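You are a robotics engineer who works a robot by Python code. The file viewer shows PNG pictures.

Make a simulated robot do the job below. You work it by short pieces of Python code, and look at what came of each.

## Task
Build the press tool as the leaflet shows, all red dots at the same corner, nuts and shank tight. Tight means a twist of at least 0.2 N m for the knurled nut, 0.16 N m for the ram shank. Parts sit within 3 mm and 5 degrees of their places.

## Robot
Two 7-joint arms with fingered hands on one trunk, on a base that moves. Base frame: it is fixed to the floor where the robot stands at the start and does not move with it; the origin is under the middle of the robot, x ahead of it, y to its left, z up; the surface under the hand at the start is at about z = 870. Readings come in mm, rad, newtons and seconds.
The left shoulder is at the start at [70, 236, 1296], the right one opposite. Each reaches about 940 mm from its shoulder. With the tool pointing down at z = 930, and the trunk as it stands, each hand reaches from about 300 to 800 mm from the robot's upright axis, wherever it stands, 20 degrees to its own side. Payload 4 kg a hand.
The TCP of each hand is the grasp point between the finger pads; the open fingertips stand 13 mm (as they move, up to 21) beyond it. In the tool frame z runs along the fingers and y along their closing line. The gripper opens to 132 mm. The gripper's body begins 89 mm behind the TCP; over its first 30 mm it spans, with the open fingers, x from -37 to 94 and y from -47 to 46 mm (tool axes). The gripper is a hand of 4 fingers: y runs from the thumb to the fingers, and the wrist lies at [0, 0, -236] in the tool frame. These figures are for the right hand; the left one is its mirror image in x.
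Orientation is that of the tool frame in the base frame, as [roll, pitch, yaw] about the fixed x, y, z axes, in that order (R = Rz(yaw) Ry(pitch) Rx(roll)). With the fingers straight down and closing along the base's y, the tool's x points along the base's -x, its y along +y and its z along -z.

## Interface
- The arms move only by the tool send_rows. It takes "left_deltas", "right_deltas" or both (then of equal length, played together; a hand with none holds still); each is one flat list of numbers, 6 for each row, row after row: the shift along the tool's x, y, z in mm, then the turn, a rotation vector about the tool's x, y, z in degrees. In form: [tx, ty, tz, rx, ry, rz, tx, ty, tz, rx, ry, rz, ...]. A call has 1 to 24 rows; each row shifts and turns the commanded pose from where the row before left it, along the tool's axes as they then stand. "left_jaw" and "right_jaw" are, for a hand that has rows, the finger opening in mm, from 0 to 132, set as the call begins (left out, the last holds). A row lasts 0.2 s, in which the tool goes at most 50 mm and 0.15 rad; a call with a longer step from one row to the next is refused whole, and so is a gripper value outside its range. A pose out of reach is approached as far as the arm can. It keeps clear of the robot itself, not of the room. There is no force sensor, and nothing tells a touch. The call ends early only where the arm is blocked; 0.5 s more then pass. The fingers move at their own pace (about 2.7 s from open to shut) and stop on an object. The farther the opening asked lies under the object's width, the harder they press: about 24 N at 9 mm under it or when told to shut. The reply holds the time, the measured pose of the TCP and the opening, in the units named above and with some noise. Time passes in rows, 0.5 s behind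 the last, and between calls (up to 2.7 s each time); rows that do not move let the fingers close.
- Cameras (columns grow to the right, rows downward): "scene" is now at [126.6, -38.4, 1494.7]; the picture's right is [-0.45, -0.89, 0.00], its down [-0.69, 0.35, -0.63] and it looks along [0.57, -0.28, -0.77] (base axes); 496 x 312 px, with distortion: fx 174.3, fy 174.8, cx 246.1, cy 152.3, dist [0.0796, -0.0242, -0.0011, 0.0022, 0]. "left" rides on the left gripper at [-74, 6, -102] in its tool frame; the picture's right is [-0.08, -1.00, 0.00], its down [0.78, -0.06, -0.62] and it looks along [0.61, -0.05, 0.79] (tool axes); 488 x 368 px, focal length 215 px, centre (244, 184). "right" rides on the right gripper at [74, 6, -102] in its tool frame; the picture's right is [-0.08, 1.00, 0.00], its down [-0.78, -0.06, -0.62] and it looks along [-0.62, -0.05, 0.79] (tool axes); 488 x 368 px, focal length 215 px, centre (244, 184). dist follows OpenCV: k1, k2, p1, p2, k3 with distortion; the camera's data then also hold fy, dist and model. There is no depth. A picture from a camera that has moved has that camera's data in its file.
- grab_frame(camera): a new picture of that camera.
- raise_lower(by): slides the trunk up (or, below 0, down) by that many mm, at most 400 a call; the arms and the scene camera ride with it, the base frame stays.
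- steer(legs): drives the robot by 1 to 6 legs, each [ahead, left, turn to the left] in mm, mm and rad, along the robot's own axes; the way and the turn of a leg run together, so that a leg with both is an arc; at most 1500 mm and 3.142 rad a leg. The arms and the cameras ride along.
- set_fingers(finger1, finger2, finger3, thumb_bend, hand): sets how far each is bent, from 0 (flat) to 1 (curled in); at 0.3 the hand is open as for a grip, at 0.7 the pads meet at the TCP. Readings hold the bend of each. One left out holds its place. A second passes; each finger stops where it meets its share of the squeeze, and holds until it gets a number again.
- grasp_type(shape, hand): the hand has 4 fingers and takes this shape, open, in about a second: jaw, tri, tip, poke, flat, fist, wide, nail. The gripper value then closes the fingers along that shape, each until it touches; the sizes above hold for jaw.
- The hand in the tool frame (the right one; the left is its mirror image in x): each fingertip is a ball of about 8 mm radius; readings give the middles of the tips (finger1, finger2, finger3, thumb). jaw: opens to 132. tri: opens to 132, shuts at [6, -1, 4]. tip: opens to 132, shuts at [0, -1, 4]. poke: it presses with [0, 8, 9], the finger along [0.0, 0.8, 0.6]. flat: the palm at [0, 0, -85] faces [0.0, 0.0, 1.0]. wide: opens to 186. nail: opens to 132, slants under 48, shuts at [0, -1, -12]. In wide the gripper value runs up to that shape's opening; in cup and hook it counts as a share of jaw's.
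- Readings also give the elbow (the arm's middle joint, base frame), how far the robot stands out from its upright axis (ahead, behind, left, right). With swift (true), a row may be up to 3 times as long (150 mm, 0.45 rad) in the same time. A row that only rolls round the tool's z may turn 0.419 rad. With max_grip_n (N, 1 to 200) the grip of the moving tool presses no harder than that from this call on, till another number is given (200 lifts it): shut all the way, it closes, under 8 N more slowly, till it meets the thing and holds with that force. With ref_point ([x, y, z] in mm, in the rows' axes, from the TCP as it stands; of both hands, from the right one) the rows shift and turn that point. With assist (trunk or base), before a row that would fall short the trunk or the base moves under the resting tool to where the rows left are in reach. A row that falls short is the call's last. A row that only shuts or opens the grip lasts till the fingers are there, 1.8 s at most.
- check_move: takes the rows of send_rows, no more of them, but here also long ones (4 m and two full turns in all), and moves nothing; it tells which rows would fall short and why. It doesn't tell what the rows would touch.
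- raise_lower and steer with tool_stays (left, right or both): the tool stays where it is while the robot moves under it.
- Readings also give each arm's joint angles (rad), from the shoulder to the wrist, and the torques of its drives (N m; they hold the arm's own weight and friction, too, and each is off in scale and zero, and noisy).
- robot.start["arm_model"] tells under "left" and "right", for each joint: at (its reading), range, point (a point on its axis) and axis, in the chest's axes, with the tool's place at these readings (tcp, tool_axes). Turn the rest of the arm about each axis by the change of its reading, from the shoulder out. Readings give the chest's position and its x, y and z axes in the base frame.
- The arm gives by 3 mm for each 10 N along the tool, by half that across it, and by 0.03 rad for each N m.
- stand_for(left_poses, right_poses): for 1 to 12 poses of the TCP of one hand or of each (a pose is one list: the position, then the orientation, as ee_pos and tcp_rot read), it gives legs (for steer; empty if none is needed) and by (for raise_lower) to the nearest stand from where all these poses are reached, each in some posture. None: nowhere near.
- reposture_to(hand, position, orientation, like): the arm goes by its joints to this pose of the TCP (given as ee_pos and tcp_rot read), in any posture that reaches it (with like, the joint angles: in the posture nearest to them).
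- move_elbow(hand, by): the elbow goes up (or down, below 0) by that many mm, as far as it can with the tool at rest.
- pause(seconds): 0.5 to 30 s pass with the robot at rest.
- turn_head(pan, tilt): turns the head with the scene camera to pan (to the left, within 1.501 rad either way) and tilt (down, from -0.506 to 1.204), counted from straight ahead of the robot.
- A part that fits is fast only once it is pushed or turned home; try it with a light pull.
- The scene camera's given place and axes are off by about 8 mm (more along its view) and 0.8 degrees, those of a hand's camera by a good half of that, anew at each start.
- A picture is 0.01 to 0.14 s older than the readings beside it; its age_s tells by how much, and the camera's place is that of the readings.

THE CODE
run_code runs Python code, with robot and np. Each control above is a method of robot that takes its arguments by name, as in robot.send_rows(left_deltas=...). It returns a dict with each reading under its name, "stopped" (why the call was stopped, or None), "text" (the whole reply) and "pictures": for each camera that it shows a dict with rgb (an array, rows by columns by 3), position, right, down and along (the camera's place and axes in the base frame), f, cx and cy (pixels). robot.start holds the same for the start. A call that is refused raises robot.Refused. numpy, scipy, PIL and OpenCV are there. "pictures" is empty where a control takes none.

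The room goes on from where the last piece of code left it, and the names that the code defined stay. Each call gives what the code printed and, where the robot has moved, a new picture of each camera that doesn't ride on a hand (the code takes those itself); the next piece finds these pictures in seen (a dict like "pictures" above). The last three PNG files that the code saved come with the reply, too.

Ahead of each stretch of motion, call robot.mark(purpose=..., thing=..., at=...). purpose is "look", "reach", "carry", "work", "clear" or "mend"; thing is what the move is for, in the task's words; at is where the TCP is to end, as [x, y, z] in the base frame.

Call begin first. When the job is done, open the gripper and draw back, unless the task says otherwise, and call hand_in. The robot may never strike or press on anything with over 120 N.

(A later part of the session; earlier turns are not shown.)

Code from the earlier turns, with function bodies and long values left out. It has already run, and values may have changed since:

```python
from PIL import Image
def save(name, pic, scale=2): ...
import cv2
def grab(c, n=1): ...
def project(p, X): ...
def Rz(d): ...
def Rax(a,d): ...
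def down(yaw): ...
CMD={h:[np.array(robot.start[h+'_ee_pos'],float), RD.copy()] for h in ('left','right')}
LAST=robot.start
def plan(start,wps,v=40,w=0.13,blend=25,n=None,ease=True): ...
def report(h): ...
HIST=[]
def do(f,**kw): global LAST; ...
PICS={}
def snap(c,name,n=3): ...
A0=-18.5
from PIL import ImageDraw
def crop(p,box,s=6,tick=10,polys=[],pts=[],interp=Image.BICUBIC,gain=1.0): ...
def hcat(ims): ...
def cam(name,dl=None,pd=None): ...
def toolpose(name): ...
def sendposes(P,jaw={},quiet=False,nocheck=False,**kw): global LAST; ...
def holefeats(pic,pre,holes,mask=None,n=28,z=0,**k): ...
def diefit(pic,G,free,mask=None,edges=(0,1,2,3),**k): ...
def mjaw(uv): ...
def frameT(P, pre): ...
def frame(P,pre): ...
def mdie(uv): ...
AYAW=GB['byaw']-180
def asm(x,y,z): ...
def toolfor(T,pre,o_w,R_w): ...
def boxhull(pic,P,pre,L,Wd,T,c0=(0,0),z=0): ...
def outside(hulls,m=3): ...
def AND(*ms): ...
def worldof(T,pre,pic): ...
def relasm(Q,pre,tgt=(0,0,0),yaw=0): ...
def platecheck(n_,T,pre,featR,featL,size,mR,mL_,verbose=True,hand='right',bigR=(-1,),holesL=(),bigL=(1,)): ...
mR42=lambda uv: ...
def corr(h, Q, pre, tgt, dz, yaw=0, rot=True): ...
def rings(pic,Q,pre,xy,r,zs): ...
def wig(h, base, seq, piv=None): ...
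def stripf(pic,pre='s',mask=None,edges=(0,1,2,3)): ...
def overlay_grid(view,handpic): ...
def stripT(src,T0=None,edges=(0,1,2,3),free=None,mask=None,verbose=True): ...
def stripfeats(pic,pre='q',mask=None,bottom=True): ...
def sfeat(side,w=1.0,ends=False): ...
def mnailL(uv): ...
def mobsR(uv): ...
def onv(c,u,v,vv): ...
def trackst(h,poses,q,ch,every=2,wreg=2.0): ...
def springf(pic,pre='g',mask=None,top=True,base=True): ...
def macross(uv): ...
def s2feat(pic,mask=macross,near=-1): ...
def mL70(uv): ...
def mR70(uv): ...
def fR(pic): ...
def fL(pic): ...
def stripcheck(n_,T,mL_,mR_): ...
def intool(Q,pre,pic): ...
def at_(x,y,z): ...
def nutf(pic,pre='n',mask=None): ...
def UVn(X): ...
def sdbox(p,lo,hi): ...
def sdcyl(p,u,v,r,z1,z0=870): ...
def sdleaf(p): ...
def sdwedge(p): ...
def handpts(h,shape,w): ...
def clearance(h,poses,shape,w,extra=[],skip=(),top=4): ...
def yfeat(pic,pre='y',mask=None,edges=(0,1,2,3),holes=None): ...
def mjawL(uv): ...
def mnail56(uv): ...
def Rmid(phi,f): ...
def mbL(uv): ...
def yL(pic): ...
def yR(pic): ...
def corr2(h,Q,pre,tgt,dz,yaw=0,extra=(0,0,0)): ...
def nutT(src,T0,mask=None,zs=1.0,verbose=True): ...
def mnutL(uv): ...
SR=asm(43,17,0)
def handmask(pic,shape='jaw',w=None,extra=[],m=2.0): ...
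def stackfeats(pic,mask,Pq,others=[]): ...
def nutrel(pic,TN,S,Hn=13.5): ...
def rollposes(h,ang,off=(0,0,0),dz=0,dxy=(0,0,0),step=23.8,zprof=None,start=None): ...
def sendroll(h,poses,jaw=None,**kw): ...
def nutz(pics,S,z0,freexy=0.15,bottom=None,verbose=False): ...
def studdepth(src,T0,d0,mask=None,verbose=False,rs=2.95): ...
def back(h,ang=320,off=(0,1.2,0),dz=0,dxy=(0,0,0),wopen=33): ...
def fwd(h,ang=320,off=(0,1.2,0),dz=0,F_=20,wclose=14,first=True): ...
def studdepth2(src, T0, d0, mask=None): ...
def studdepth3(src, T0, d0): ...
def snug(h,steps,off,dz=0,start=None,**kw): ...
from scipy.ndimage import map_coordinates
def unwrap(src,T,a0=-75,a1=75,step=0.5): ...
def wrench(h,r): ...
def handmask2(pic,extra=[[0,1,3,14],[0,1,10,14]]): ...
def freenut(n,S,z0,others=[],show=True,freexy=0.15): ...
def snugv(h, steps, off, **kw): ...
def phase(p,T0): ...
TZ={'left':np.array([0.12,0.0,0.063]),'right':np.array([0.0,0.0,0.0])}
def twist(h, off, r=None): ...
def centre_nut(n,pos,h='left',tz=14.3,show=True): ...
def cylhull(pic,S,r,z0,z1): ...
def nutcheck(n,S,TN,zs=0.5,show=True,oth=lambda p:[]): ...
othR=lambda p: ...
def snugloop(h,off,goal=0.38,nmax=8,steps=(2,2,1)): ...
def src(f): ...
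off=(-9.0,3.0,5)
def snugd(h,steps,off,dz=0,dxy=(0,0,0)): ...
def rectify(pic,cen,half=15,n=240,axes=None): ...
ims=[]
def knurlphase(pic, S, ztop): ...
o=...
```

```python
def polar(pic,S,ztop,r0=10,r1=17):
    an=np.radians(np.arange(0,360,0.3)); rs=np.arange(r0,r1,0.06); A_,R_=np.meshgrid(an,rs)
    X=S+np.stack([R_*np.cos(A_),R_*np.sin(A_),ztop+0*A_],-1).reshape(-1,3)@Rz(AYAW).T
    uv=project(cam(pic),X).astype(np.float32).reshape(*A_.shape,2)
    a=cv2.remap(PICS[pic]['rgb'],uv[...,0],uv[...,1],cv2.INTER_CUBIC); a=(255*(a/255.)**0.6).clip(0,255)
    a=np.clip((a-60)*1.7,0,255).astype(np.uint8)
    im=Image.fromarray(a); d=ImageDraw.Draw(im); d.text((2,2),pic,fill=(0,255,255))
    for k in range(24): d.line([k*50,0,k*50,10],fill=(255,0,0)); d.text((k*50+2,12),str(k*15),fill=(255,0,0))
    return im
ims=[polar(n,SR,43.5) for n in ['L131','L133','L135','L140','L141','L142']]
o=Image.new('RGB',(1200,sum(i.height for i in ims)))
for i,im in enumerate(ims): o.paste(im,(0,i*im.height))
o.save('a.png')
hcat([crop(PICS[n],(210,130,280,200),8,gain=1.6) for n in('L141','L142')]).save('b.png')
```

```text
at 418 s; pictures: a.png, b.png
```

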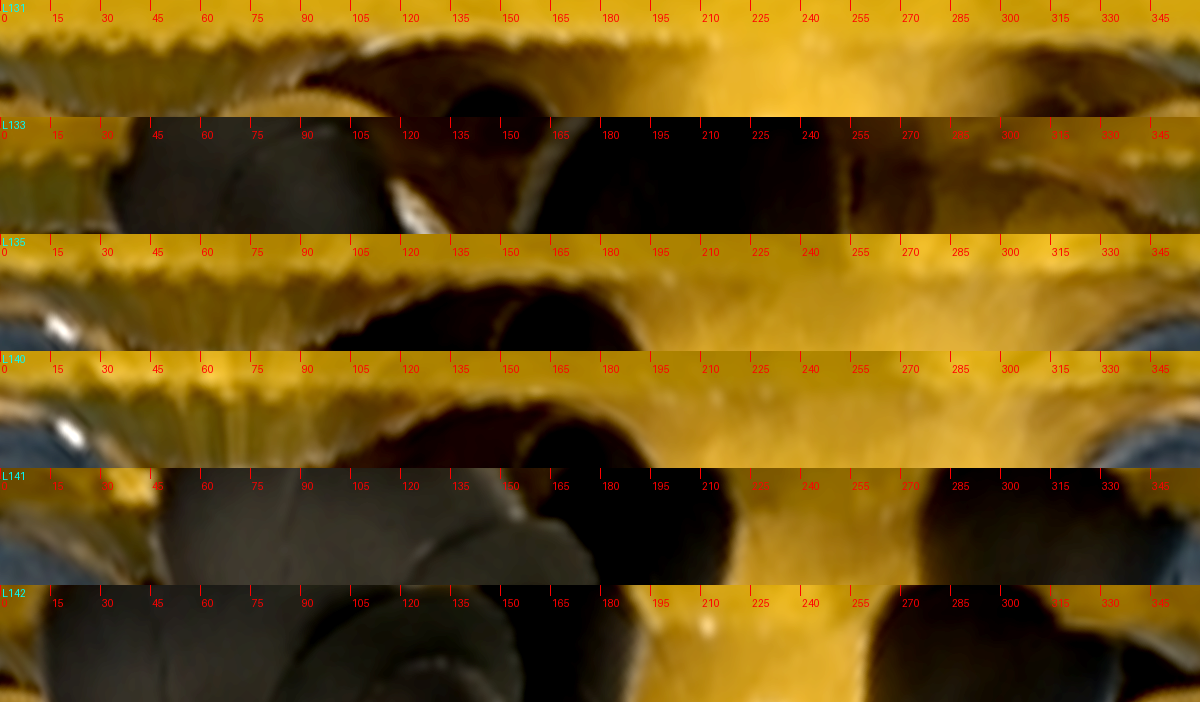

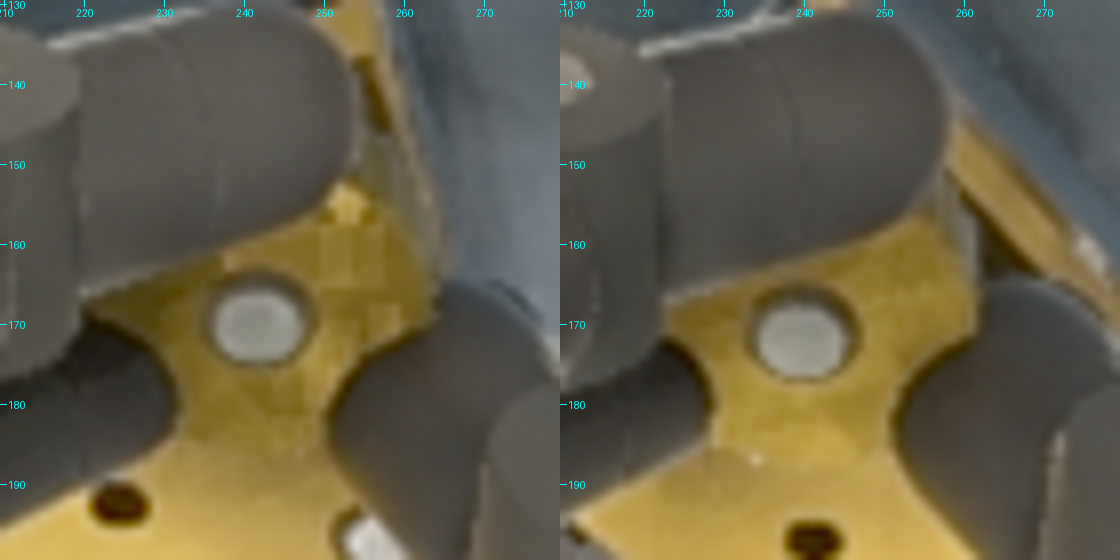

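```python
off=(-8.5,3.5,5)
for k in range(5):
    r=snugd('left',(3.5,4,1.5),off,dz=-3.0 if k==0 else 0); tw=twist('left',off); print(k,np.round(tw,2),r['left_fingertips'],r['left_ee_pos'],r['left_joint torques'][6],r['left_joint angles'][6])
    if tw[0]>0.33 or np.hypot(tw[1],tw[2])>12: break
o=freenut('143',SR,43.4,othR('L130')); report('left'); print(TZ)
```

```text
0 [-0.02  4.83 -1.08] [[-23.3, 3.9, 2.7], [-0.3, 14.3, 5.1], [23.2, 103.1, -12.7], [-1.1, -10.8, 3.9]] [518.3, -202.5, 949.6] 0.09 -2.143
1 [0.06 4.85 0.64] [[-22.9, 2.5, 2.8], [0.0, 15.8, 6.0], [23.2, 103.1, -12.7], [-1.1, -10.8, 3.9]] [520.0, -201.7, 949.5] 0.03 -2.3
2 [-0.05  3.34 -2.58] [[-22.5, 3.0, 1.5], [0.4, 13.4, 6.0], [23.2, 103.1, -12.7], [0.2, -10.6, 2.4]] [521.2, -201.2, 949.3] 0.1 -2.456
3 [-0.17  1.33 -1.5 ] [[-22.5, 4.6, 3.4], [0.4, 13.4, 6.0], [23.2, 103.1, -12.7], [1.0, -9.8, 5.1]] [523.4, -198.9, 950.7] 0.22 -2.642
4 [-0.62  0.77 -2.28] [[-22.4, 2.8, 2.7], [0.4, 13.4, 6.0], [23.2, 103.1, -12.7], [-0.3, -9.7, 4.0]] [524.3, -198.6, 948.5] 0.67 -2.8
TCP [-10.18  -3.06  45.13] nut top [-0.02  0.07 43.52] in tool [-10.06   3.36   1.78] 11.5 [[-22.4, 2.8, 2.7], [0.4, 13.4, 6.0], [23.2, 103.1, -12.7], [-0.3, -9.7, 4.0]]
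left t=423.8 pos [ 524.3 -198.6  948.5] err [-0.4  1.8  6.4] roterr [-0.3   0.19 -0.48] w 11.5 q [ 1.64  0.87 -2.22  2.1  -1.02 -0.29 -2.8 ] tau [11.67, -1.16, 5.77, 1.78, 0.3, 0.58, 0.67]
{'left': array([0.12, 0.  , 0.06]), 'right': array([0., 0., 0.])}
at 424 s; pictures: scene, a.png
```

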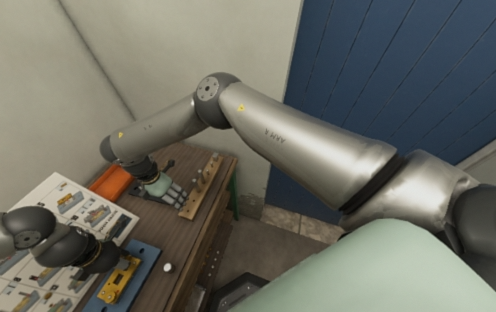

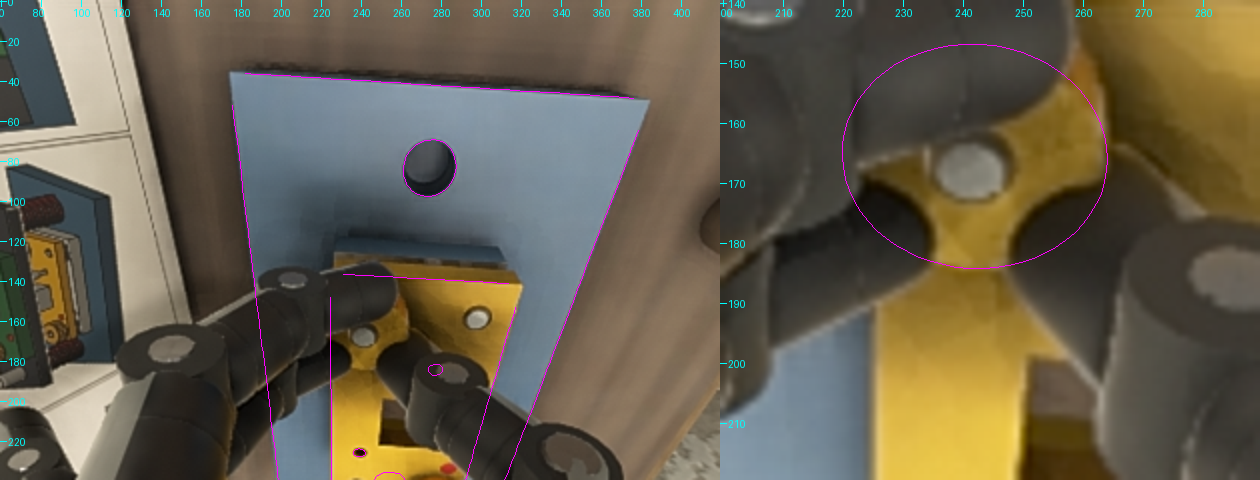

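```python
for k in range(2):
    r=do(robot.pause,seconds=0.5); print(r['time_s'],r['left_joint torques'],r['left_joint angles'],np.round(twist('left',(-10,3.4,5)),2),r['left_fingertips']); report('left')
for h in HIST:
    if 317<h['time_s']<322 or 381<h['time_s']<395: print(h['time_s'],h['left_joint torques'][4:],h['left_joint angles'][6],h['left_tcp_rot'])
snap('left','L144'); snap('right','R144'); snap('scene','S144')
save('a.png',PICS['L144']); save('b.png',PICS['R144']); crop(PICS['S144'],(0,150,200,312),5).save('c.png')
P,R=toolpose('L143'); clearance('left',[(P,R)],'tip',10,extra=[[23,103,-13,8.5]],skip=('base','stack','studR'))
```

```text
424.3 [11.55, -0.46, 4.71, 2.26, -0.5, 0.57, 0.05] [1.637, 0.866, -2.222, 2.101, -1.025, -0.288, -2.791] [ 0.01  3.32 -1.3 ] [[-22.4, 3.5, 3.0], [0.2, 15.2, 5.9], [23.2, 103.1, -12.7], [-0.3, -10.8, 2.9]]
left t=424.3 pos [ 524.1 -199.4  948.8] err [-0.6  1.   6.7] roterr [-0.34  0.08 -0.14] w 12.4 q [ 1.64  0.87 -2.22  2.1  -1.02 -0.29 -2.79] tau [11.55, -0.46, 4.71, 2.26, -0.5, 0.57, 0.05]
425.2 [11.33, -0.51, 5.03, 2.75, -0.54, 0.64, 0.05] [1.637, 0.866, -2.222, 2.103, -1.026, -0.29, -2.787] [ 0.01  3.59 -1.5 ] [[-22.4, 3.5, 3.0], [0.1, 14.8, 7.4], [23.2, 103.1, -12.7], [0.5, -10.4, 4.9]]
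left t=425.2 pos [ 524.3 -199.2  949.2] err [-0.4  1.2  7.1] roterr [-0.3   0.   -0.08] w 12.3 q [ 1.64  0.87 -2.22  2.1  -1.03 -0.29 -2.79] tau [11.33, -0.51, 5.03, 2.75, -0.54, 0.64, 0.05]
317.4 [-1.25, 0.61, 0.06] 1.0 [3.105, 0.001, -1.107]
318.5 [1.08, 0.86, -0.01] 0.946 [3.111, -0.001, -1.16]
319.3 [0.82, 1.37, -0.11] 0.883 [3.102, -0.01, -1.209]
319.9 [1.09, 1.11, -0.25] 0.843 [3.099, -0.005, -1.251]
320.5 [0.67, 1.13, -0.24] 0.796 [3.102, -0.004, -1.3]
321.1 [0.77, 1.38, -0.32] 0.75 [3.105, -0.007, -1.355]
381.2 [-0.81, 0.27, 0.05] -1.52 [-3.139, -0.003, 2.519]
382.1 [-1.59, 0.25, 0.0] -1.518 [-3.138, -0.003, 2.519]
383.0 [-1.24, 0.2, 0.01] -1.606 [-3.137, 0.001, 2.434]
383.8 [-1.27, 0.05, -0.06] -1.696 [-3.135, -0.002, 2.344]
384.6 [-1.47, -0.28, -0.08] -1.78 [-3.139, -0.001, 2.259]
385.5 [-1.65, -0.13, -0.07] -1.862 [-3.139, 0.0, 2.173]
386.5 [-1.01, -0.37, -0.18] -1.953 [-3.139, -0.002, 2.082]
387.4 [-0.43, -0.69, -0.02] -2.047 [-3.136, 0.0, 1.992]
388.1 [0.18, -0.54, 0.2] -2.049 [-3.135, -0.002, 1.992]
389.2 [0.05, -0.18, 0.02] -2.007 [3.113, 0.002, 1.999]
390.7 [0.73, -0.19, -0.03] -1.998 [3.107, 0.004, 1.999]
391.6 [-0.25, -0.67, -0.05] -2.1 [3.108, -0.004, 1.901]
392.4 [0.21, -0.93, -0.05] -2.206 [3.11, -0.004, 1.794]
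393.5 [1.57, -2.99, 0.18] -2.32 [3.108, 0.001, 1.681]
394.6 [2.06, -3.01, -0.03] -2.428 [3.113, -0.01, 1.576]
   clr leaf 16 at row 0 part [23, 103, -12]
   clr wedge 16 at row 0 part [23, 103, -12]
   clr nutL 53 at row 0 part [0, -30, -18]
   clr studL 62 at row 0 part [0, -30, -18]
at 425 s; pictures: scene, a.png, b.png, c.png
```

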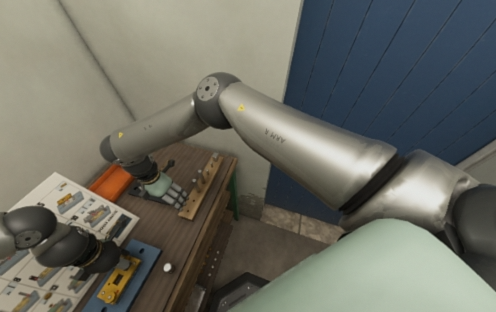

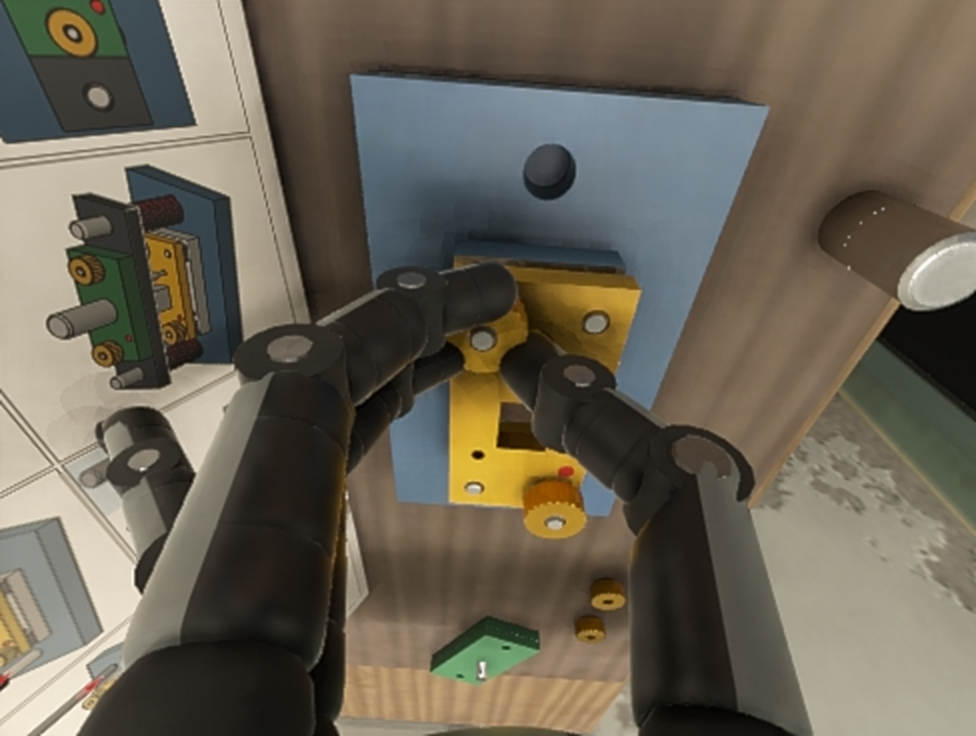

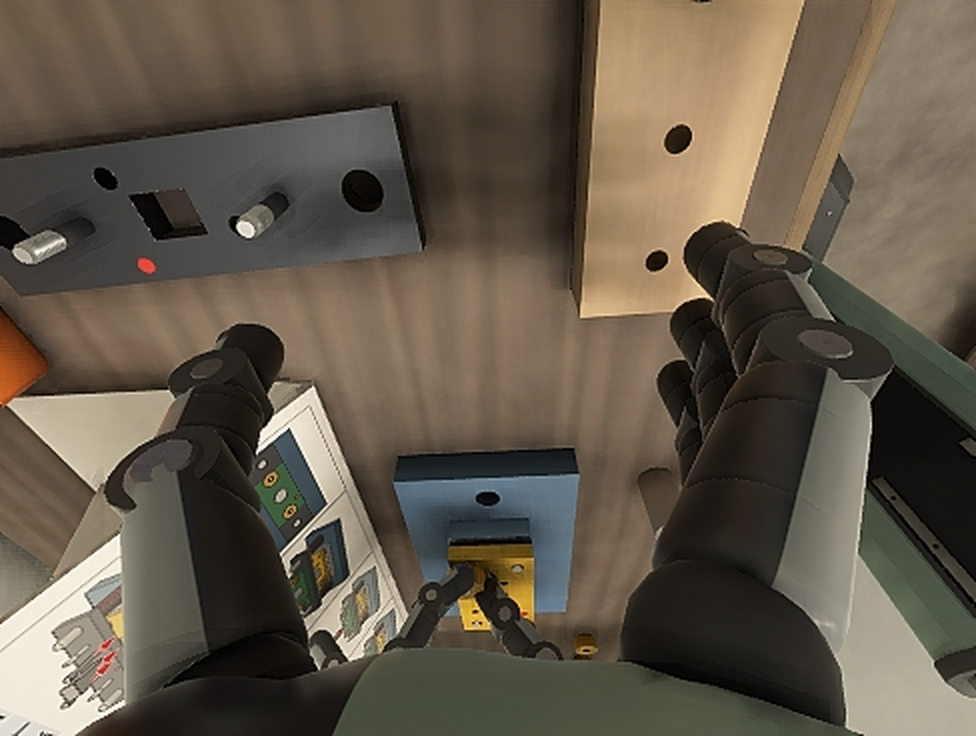

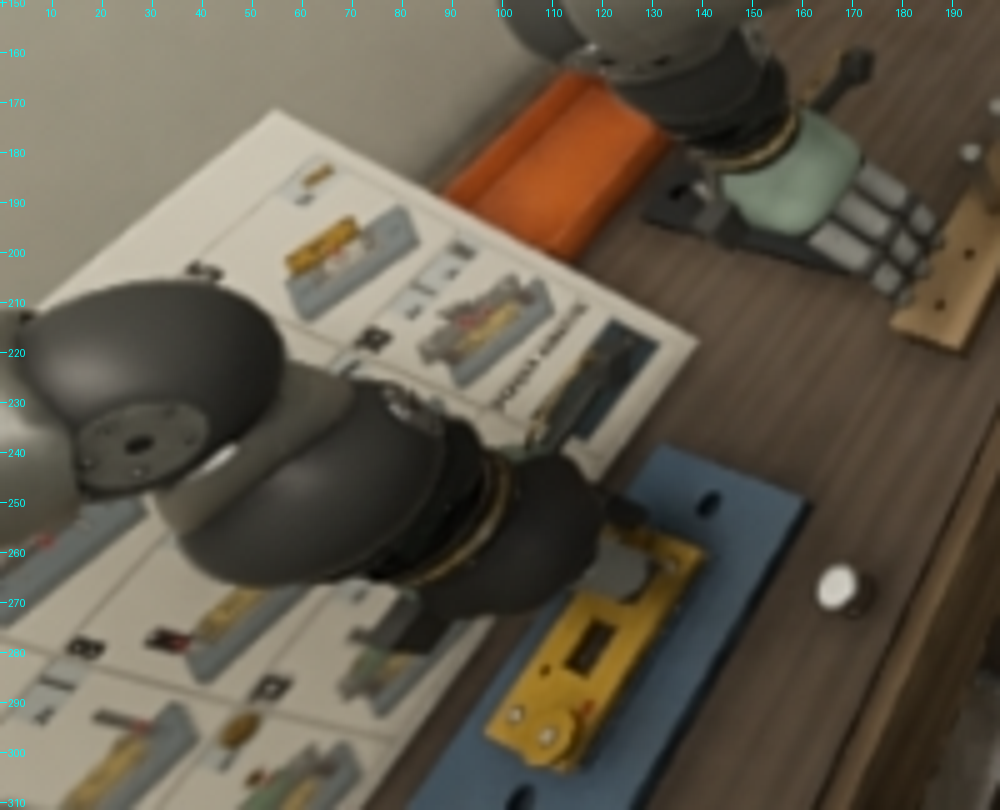

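```python
c,C=CMD['left']
robot.mark(purpose='mend',thing='new grip on the right knurled nut',at=[float(x) for x in SR+[0,0,52]])
sendposes({'left':[(c,C),(c+[0,0,1],C),(c+[0,0,3],C),(c+[0,0,6],C),(c+[0,0,8],C)]},{'left':32}); print(LAST['left_shape'],LAST['left_fingertips'])
o=freenut('145',SR,43.4,othR('L143'))
PICS['L145']['rgb']=grab('left',8)['rgb']
for n in ['L125','L126','L130','L131','L135','L140','L145']:
    P,R=toolpose(n); o=R.T@(SR+[0,0,43.5]-P)
    T,_=studdepth3(n,{'nx':o[0],'ny':o[1],'nz':o[2],'na':0,'nb':0},-1.3)
    print(n,PICS[n]['read']['time_s'],o.round(1),'dp %.2f'%T['dp'],np.round(knurlphase(n,SR,43.5),1),'j7',PICS[n]['read']['left_joint angles'][6])
```

```text
left t=426.7 pos [ 522.5 -197.7  955. ] err [-2.2  2.7  4.9] roterr [ 0.08  0.05 -0.03] w 33.1 q [ 1.65  0.87 -2.22  2.11 -1.04 -0.28 -2.78] tau [14.77, -0.61, 6.57, 1.1, 0.01, -0.1, 0.1]
tri [[-23.7, 25.4, 5.8], [0.4, 25.5, 4.7], [23.2, 103.1, -12.7], [-0.5, -24.3, 4.4]]
TCP [-10.01  -4.38  51.04] nut top [ 0.01  0.15 43.62] in tool [-9.95  4.48  7.56] 33.1 [[-23.7, 25.4, 5.8], [0.4, 25.5, 4.7], [23.2, 103.1, -12.7], [-0.5, -24.3, 4.4]]
L125 371.3 [0.4 0.9 4.2] dp -0.59 [6.9 5.6] j7 -2.861
L126 376.4 [-8.6  1.   3.3] dp -0.55 [ 6.3 20.6] j7 2.48
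L130 388.1 [-8.9  0.5  4.7] dp -1.48 [ 3.5 18.4] j7 -2.049
L131 389.2 [-9.6  1.6  1.1] dp -1.55 [ 2.4 22.3] j7 -2.007
L135 404.3 [-9.5  3.1 -0.2] dp -1.45 [-7.  13.8] j7 -1.62
L140 412.2 [-10.3   2.7   0.1] dp -1.36 [-6.7 15.4] j7 -1.567
L145 426.7 [-9.9  4.3  7.7] dp -1.20 [-3.2 25. ] j7 -2.775
at 427 s; pictures: scene, a.png
```

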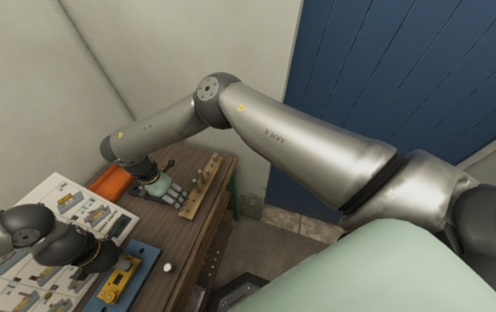

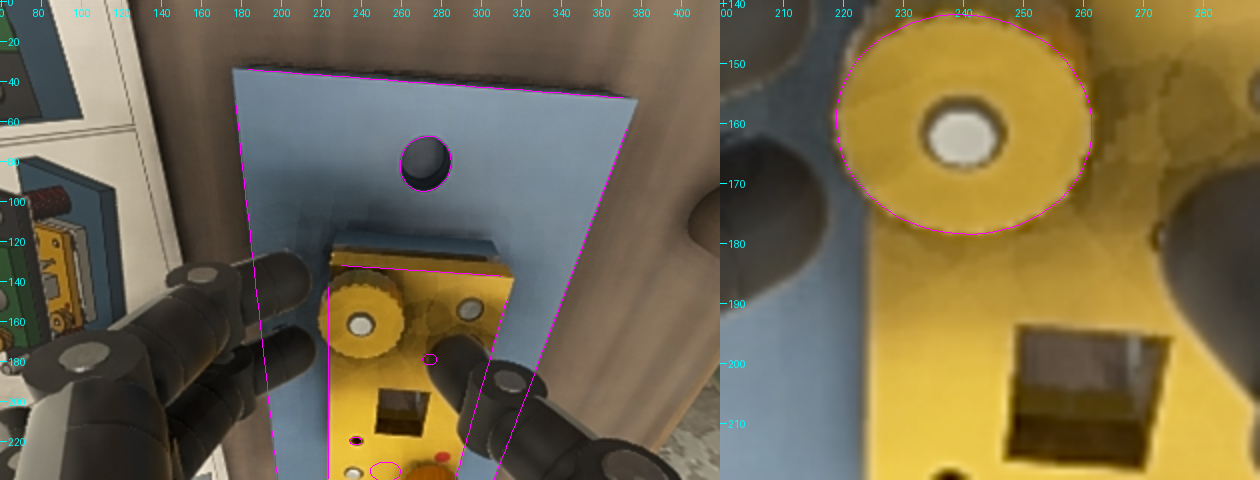

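```python
c,C=CMD['left']; P,R=toolpose('L145')
Rn=down(A0+150)@Rax([1,0,0],-2)
errL=np.array([-0.7,3.2,4.0])
offN=np.array([-10.3,2.3,5])
cen0=c+C@offN; cen1=SR+[0,0,46.5-5]-errL
ph0=np.degrees(np.arctan2(*(Rz(-A0)@C@[-1,0,0])[[1,0]])); print(ph0)
n=12; ss=np.cumsum([.5]+[1]*(n-2)+[.5]); ss/=ss[-1]
ps=[]
for s_ in ss:
    Rr=down(A0+ph0+(150-ph0)*s_)@Rax([1,0,0],-2); cen=cen0+(cen1-cen0)*np.array([min(1,2*s_),min(1,2*s_),max(0,(s_-0.6)/0.4)])
    ps.append((cen-Rr@offN,Rr))
clearance('left',[(p+errL,R) for p,R in ps],'tip',32,skip=('base','stack','studR'))
robot.mark(purpose='reach',thing='right knurled nut',at=[float(x) for x in ps[-1][0]+errL])
sendposes({'left':ps},{},swift=True)
o=freenut('146',SR,43.4,othR('L143'))
```

```text
-91.0
   clr nutL -1 at row 5 part [-23, 82, 1]
   clr studL 4 at row 5 part [-23, 82, 1]
   clr leaf 20 at row 0 part [-23, 103, -12]
   clr wedge 20 at row 0 part [-23, 103, -12]
left t=429.5 pos [ 534.  -216.3  951.8] err [-0.5  1.6  5.6] roterr [-0.14  0.24  0.31] w 31.8 q [ 1.38  0.97 -1.85  2.01 -1.18 -0.26  1.26] tau [13.85, 2.23, 7.59, 2.06, 0.12, 0.14, 0.04]
TCP [ 4.23 11.22 47.16] nut top [-0.1   0.18 43.96] in tool [-11.71   1.57   3.33] 31.8 [[-23.0, 24.2, 4.8], [0.5, 23.8, 5.2], [23.2, 103.1, -12.7], [-0.5, -24.3, 4.4]]
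at 430 s; pictures: scene, a.png
```

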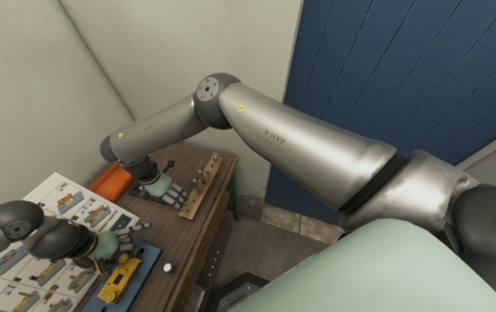

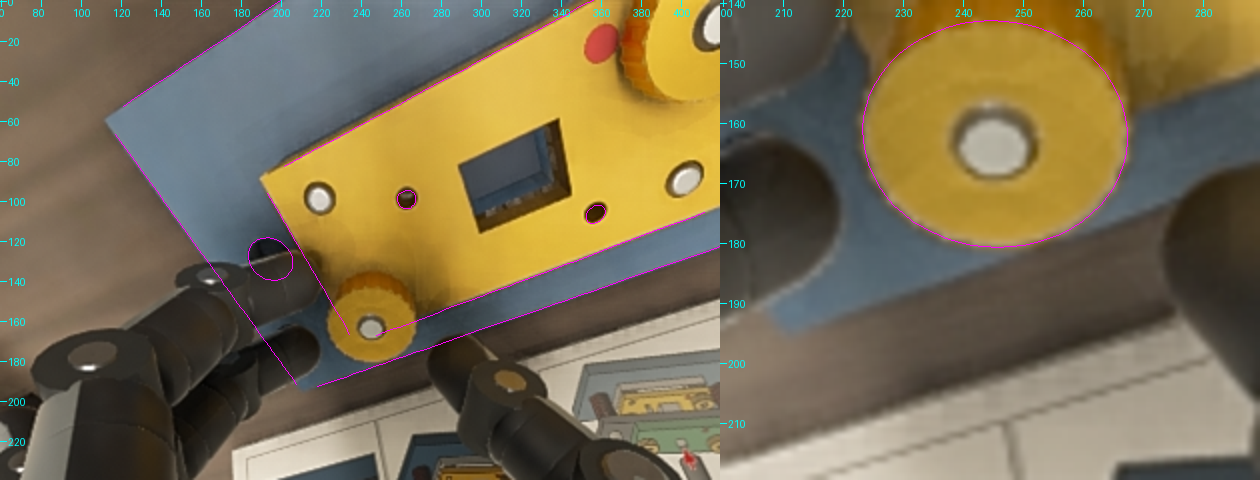

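```python
c,C=CMD['left']; P,R=toolpose('L146')
tgt=SR+[0,0,43.0-5]-R@np.array([-10.5,2.2,5]); d=tgt-P; print(d)
sendposes({'left':[(c+d*k,C) for k in (0.6,1)]},{})
o=freenut('147',SR,43.6,othR('L143'),show=False); print(knurlphase('L146',SR,43.7),knurlphase('L147',SR,43.7))
if abs(o[0]+10.4)<1.0 and abs(o[1]-2.2)<1.5 and o[2]<0.7:
    robot.mark(purpose='work',thing='tighten the right knurled nut',at=[float(x) for x in tgt])
    sendposes({'left':[tuple(CMD['left'])]},{'left':4},max_grip_n=200)
    print(LAST['left_fingertips'],twist('left',(-10,2,5)))
    o=freenut('148',SR,43.6,othR('L143'))
```

```text
[-0.48  1.33 -4.31]
left t=430.3 pos [ 533.2 -213.8  947. ] err [-0.8  2.8  5.1] roterr [-0.14  0.24  0.03] w 31.8 q [ 1.37  0.97 -1.85  2.01 -1.17 -0.27  1.25] tau [13.85, 2.63, 7.82, 1.46, 0.16, -0.04, -0.06]
TCP [ 2.96  9.73 43.08] nut top [-0.09  0.12 44.  ] in tool [-9.85  2.23 -0.78] 31.8 [[-23.0, 24.2, 4.8], [0.5, 23.8, 5.2], [23.2, 103.1, -12.7], [-0.5, -24.3, 4.4]]
(np.float64(-4.608666810287874), np.float64(8.89975482410267)) (np.float64(-4.324869774283871), np.float64(13.501864653327713))
left t=432.3 pos [ 533.8 -215.8  947.3] err [-0.2  0.8  5.4] roterr [-0.33  0.37 -0.03] w 7.3 q [ 1.37  0.97 -1.85  2.01 -1.17 -0.27  1.25] tau [12.3, 2.17, 6.16, 3.18, -0.52, 0.66, 0.04]
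[[-23.5, 9.4, 4.5], [0.1, 10.6, 4.6], [22.9, 93.4, -4.4], [-0.3, -9.0, 2.1]] (np.float64(-0.0013637871277183862), np.float64(-3.4512849967691963), np.float64(-1.7461243814164513))
TCP [ 4.26 10.68 43.09] nut top [-0.07  0.05 43.54] in tool [-11.38   1.61  -0.37] 7.3 [[-23.5, 9.4, 4.5], [0.1, 10.6, 4.6], [22.9, 93.4, -4.4], [-0.3, -9.0, 2.1]]
at 432 s; pictures: scene, a.png
```

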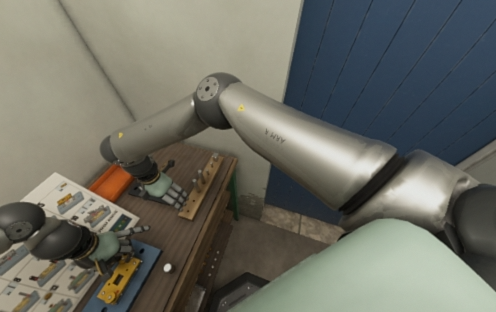

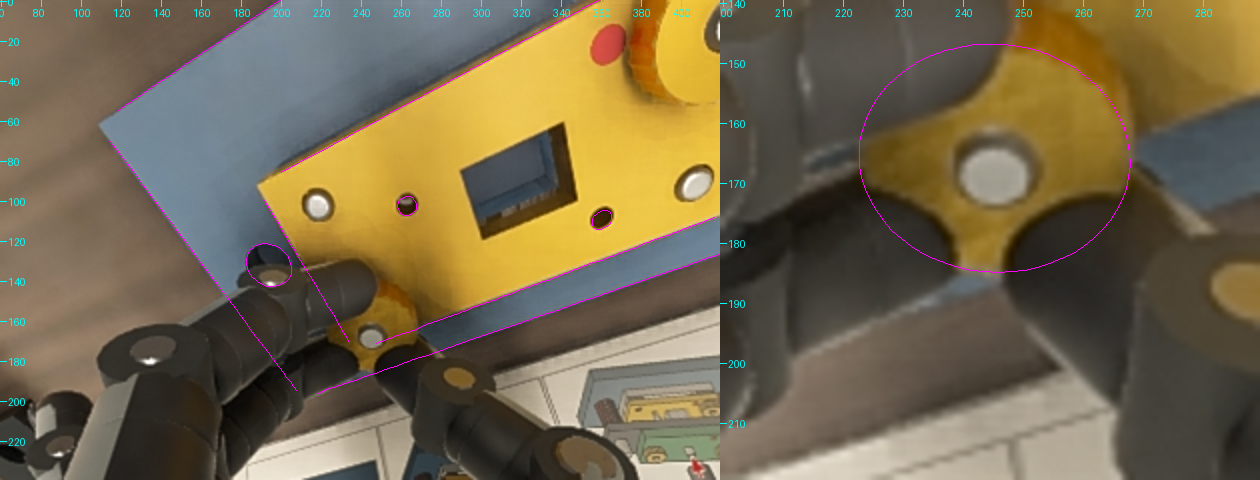

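```python
def knurl2(pic,S,ztop,a_from,a_to):
    c=cam(pic); w=Rz(AYAW).T@(c['position']-S); a0=np.arctan2(w[1],w[0]); an=a0+np.radians(np.arange(a_from,a_to,0.5))
    im=PICS[pic]['rgb'].astype(float)[...,:2].mean(2); s_=0
    for z in np.arange(-0.3,-3,-0.4):
        X=S+np.stack([12.55*np.cos(an),12.55*np.sin(an),ztop+z+0*an],1)@Rz(AYAW).T; uv=project(c,X); s_=s_+map_coordinates(im,[uv[:,1],uv[:,0]],order=3)
    s_=s_-np.convolve(np.pad(s_,15,'edge'),np.ones(31)/31,'valid'); a_=np.sum(s_*np.exp(-1j*24*an)); return round(-np.degrees(np.angle(a_))/24,1),round(abs(a_)/len(an),1)
print(knurl2('L147',SR,43.7,-60,-15),knurl2('L148',SR,43.7,-60,-15))
off=(-11.0,1.8,5)
for k in range(3):
    r=snugd('left',(2,2,1),off); tw=twist('left',off); 
    o=freenut('149_%d'%k,SR,43.6,othR('L143'),show=(k==2))
    print(k,np.round(tw,2),r['left_joint torques'][6],r['left_joint angles'][6],knurl2('L149_%d'%k,SR,43.7,-60,-15))
    if tw[0]>0.36 or np.hypot(tw[1],tw[2])>12: break
```

```text
(np.float64(-4.8), np.float64(19.4)) (np.float64(-0.8), np.float64(13.1))
TCP [ 5.39 10.38 43.35] nut top [ 0.01  0.04 43.68] in tool [-11.57   1.46  -0.22] 6.6 [[-23.5, 9.4, 4.5], [-0.4, 9.9, 5.1], [22.6, 78.1, 3.2], [-0.3, -9.0, 2.1]]
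0 [ 0.06 -3.31 -0.97] -0.01 1.18 (np.float64(0.7), np.float64(9.1))
TCP [ 6.5   9.63 43.62] nut top [-0.06  0.07 44.01] in tool [-11.54   1.14  -0.26] 5.4 [[-23.3, 9.9, 4.9], [-0.4, 9.9, 5.1], [23.4, 78.3, 3.4], [0.2, -10.2, 1.8]]
1 [ 0.06 -3.56 -0.71] -0.01 1.087 (np.float64(0.7), np.float64(8.9))
TCP [ 7.66  9.42 43.33] nut top [-0.09  0.16 43.9 ] in tool [-12.04   1.05  -0.49] 5.5 [[-22.7, 10.9, 5.2], [0.0, 9.4, 4.3], [23.2, 80.8, 2.1], [-0.2, -10.2, 2.6]]
2 [ 0.03 -3.57 -1.68] 0.01 1.005 (np.float64(1.6), np.float64(7.1))
at 436 s; pictures: scene, a.png
```

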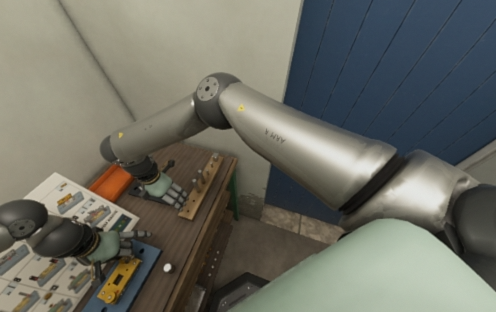

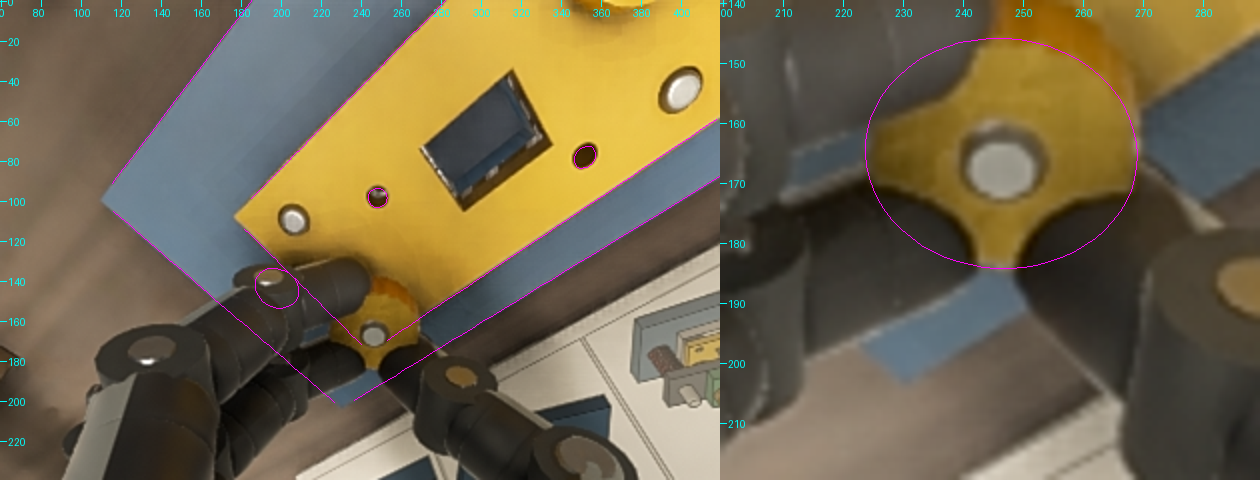

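```python
def polar2(pic,S,ztop,a0,a1,r0=10,r1=17):
    an=np.radians(np.arange(a0,a1,0.15)); rs=np.arange(r0,r1,0.05); A_,R_=np.meshgrid(an,rs)
    X=S+np.stack([R_*np.cos(A_),R_*np.sin(A_),ztop+0*A_],-1).reshape(-1,3)@Rz(AYAW).T
    uv=project(cam(pic),X).astype(np.float32).reshape(*A_.shape,2)
    a=cv2.remap(PICS[pic]['rgb'],uv[...,0],uv[...,1],cv2.INTER_LANCZOS4).astype(float)[...,:2].mean(2)
    bl=cv2.GaussianBlur(a,(0,0),sigmaX=60,sigmaY=0.1); e=np.clip(128+(a-bl)*7,0,255).astype(np.uint8)
    im=Image.fromarray(e).convert('RGB'); d=ImageDraw.Draw(im); d.text((2,2),pic,fill=(0,255,255))
    for k in range(int(np.ceil(a0/15)),int(a1/15)+1): x=(k*15-a0)/0.15; d.line([x,0,x,10],fill=(255,0,0)); d.text((x+2,12),str(k*15),fill=(255,0,0))
    return im
ims=[polar2(n,SR,43.8,130,280) for n in ['L146','L147','L148','L149_0','L149_1','L149_2']]
o=Image.new('RGB',(1000,sum(i.height for i in ims)))
for i,im in enumerate(ims): o.paste(im,(0,i*im.height))
o.save('a.png')
hcat([crop(PICS[n],(215,130,280,195),6,gain=1.2) for n in('L147','L148','L149_2')]).save('b.png')
```

```text
at 436 s; pictures: a.png, b.png
```

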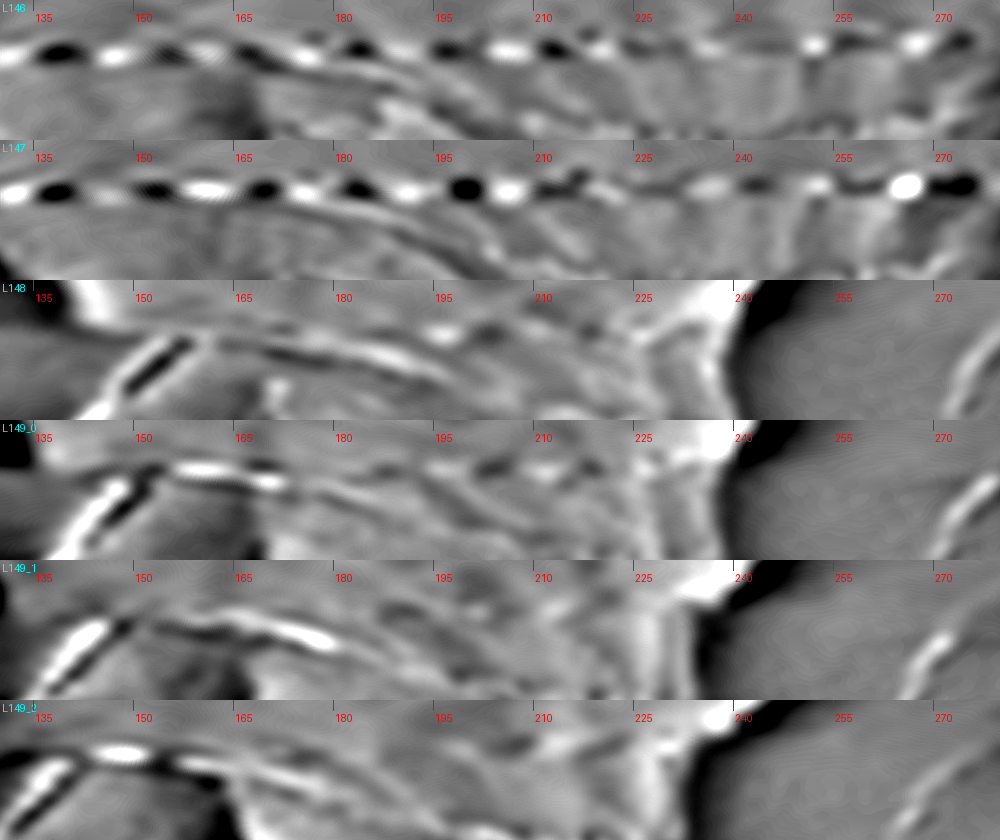

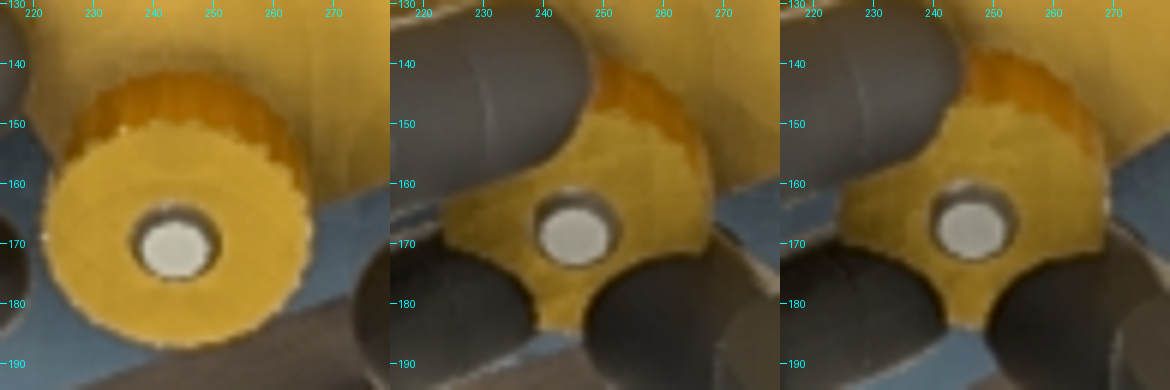

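```python
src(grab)
ims=[]
for k in range(3):
    r=do(robot.pause,seconds=0.5); print(r['time_s'],r['left_joint torques'][4:],r['left_joint angles'][6],np.round(twist('left',(-12,1,5)),2),r['left_fingertips'])
    snap('left','L150_%d'%k,1); ims.append(crop(PICS['L150_%d'%k],(215,130,280,195),6,gain=1.2))
hcat(ims).save('a.png')
ims=[crop(PICS[n],(215,130,280,195),5,gain=1.2) for n in('L114','L115','L127','L128')]
hcat(ims).save('b.png')
```

```text
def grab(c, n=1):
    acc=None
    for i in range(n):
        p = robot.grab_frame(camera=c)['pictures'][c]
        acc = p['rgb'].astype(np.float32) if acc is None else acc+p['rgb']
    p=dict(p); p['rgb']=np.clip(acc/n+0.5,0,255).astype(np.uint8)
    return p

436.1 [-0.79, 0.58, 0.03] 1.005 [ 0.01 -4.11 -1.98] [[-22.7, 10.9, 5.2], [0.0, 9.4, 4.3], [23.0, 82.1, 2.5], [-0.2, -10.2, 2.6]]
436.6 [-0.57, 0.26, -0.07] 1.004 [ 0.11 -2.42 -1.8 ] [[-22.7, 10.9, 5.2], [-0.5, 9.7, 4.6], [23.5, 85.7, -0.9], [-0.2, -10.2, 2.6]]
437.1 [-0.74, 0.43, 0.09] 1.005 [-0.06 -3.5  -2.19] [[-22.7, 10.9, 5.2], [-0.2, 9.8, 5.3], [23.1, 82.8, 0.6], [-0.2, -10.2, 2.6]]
at 437 s; pictures: scene, a.png, b.png
```

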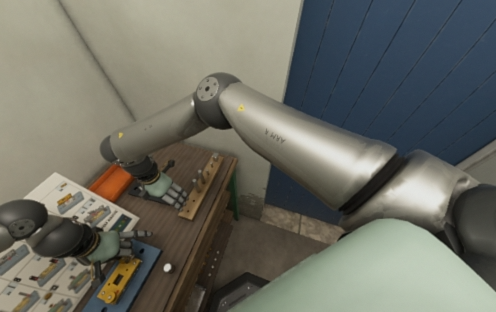

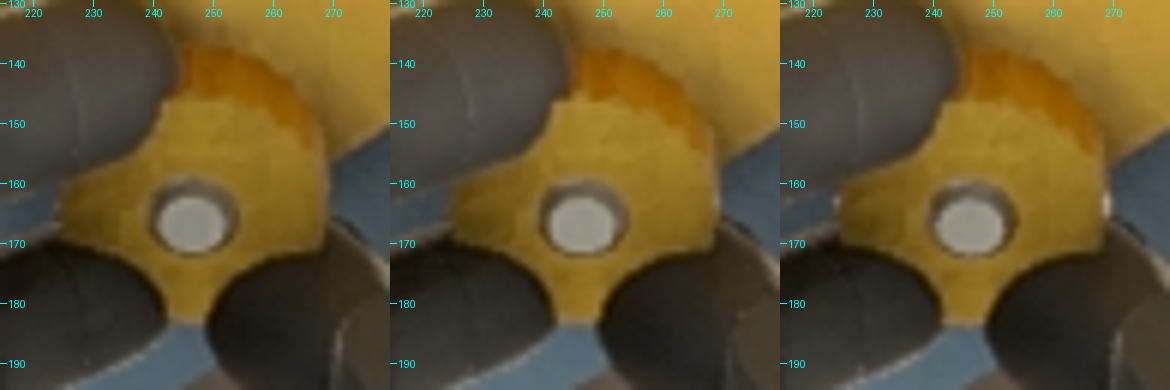

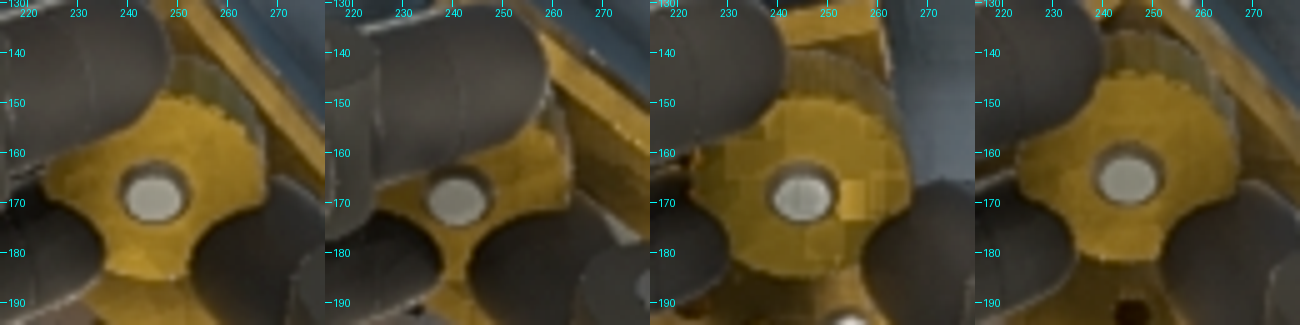

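```python
c,C=CMD['left']
sendposes({'left':[(c+C@[-1.0,-0.6,0],C)]*3},{'left':0},max_grip_n=19,quiet=True)
print(LAST['left_fingertips'],np.round(twist('left',(-11,1.5,5)),2))
off=(-11.0,1.6,5)
for k in range(3):
    r=snugd('left',(3,2),off); tw=twist('left',off); 
    o=freenut('151_%d'%k,SR,43.6,othR('L143'),show=True)
    print(k,np.round(tw,2),r['left_joint torques'][6],r['left_joint angles'][6],knurl2('L151_%d'%k,SR,43.7,-60,-15))
    if tw[0]>0.36 or np.hypot(tw[1],tw[2])>10: break
```

```text
[[-22.5, 8.5, 4.8], [0.1, 7.8, 3.3], [22.8, 79.5, 3.6], [-0.3, -8.3, 1.6]] [ 0.09 -5.03 -0.34]
TCP [10.51 11.11 45.44] nut top [-0.15  0.24 43.49] in tool [-15.17   1.23   1.93] 2.5 [[-23.2, 10.5, 6.2], [-0.8, -1.0, 1.0], [23.2, 78.1, 4.5], [0.4, -4.7, 1.1]]
0 [  0.02 -11.18  -3.25] -0.01 0.92 (np.float64(6.5), np.float64(1.4))
at 439 s; pictures: scene, a.png
```

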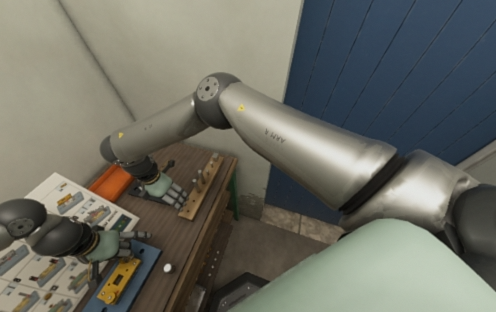

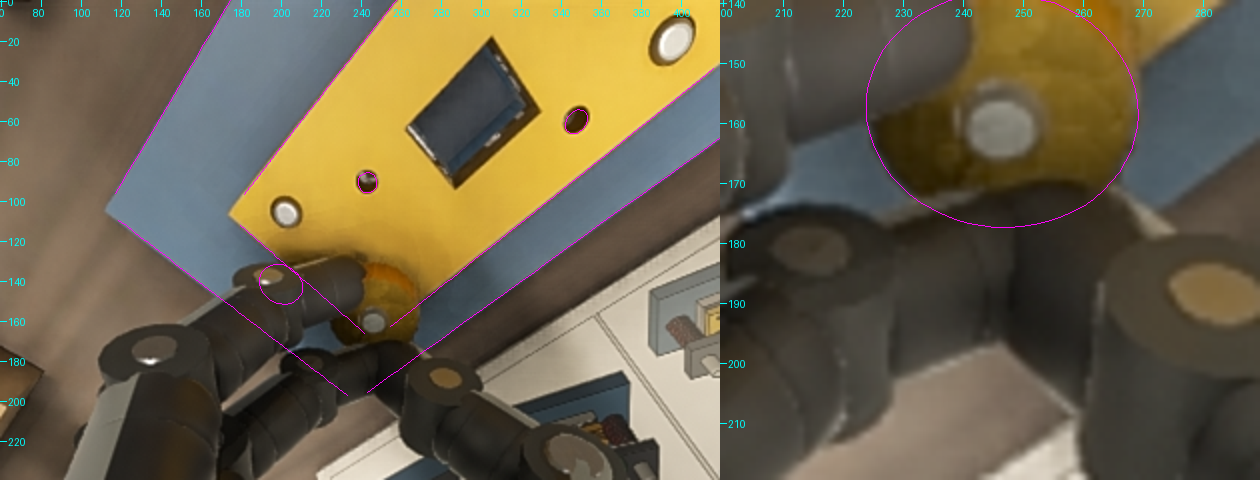

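```python
c,C=CMD['left']; P,R=toolpose('L151_0')
errL=np.array([-0.7,2.8,5.0])
robot.mark(purpose='mend',thing='new grip on the right knurled nut',at=[float(x) for x in SR+[0,0,46]])
clearance('left',[(c+errL,C)],'jaw',132,skip=('studR',))
r=do(robot.grasp_type,shape='jaw',hand='left')
Rn=down(A0+135)@Rax([1,0,0],-1.5)
tg=SR+[0,0,45-5]-Rn@np.array([0,1.0,5])-errL
sendposes({'left':plan((c,C),[(tg+[0,0,2],Rn),(tg,Rn)],v=2.0,w=0.03,n=9)},{'left':34})
o=freenut('152',SR,43.6,othR('L143')); print(knurlphase('L152',SR,43.7))
```

```text
clr stack 23 at row 0 part [-23, 74, 5]
   clr base 32 at row 0 part [0, 74, 5]
   clr leaf 34 at row 0 part [0, -75, 4]
   clr wedge 34 at row 0 part [0, -75, 4]
left t=442.2 pos [ 525.4 -208.2  949.4] err [-1.5  2.7  5.7] roterr [-0.01  0.28  0.02] w 38.1 q [ 1.38  0.96 -1.86  2.04 -1.19 -0.28  1.03] tau [14.46, 1.34, 8.01, 2.26, 0.12, 0.04, 0.0]
TCP [ 0.12  1.07 45.63] nut top [-0.13  0.14 44.52] in tool [-0.84  0.44  1.13] 38.1 [[-22.8, 23.4, 4.7], [0.2, 24.4, 4.4], [23.3, 24.3, 5.9], [-0.9, -31.3, 3.6]]
(np.float64(-2.1816250852519414), np.float64(5.584597163943579))
at 442 s; pictures: scene, a.png
```

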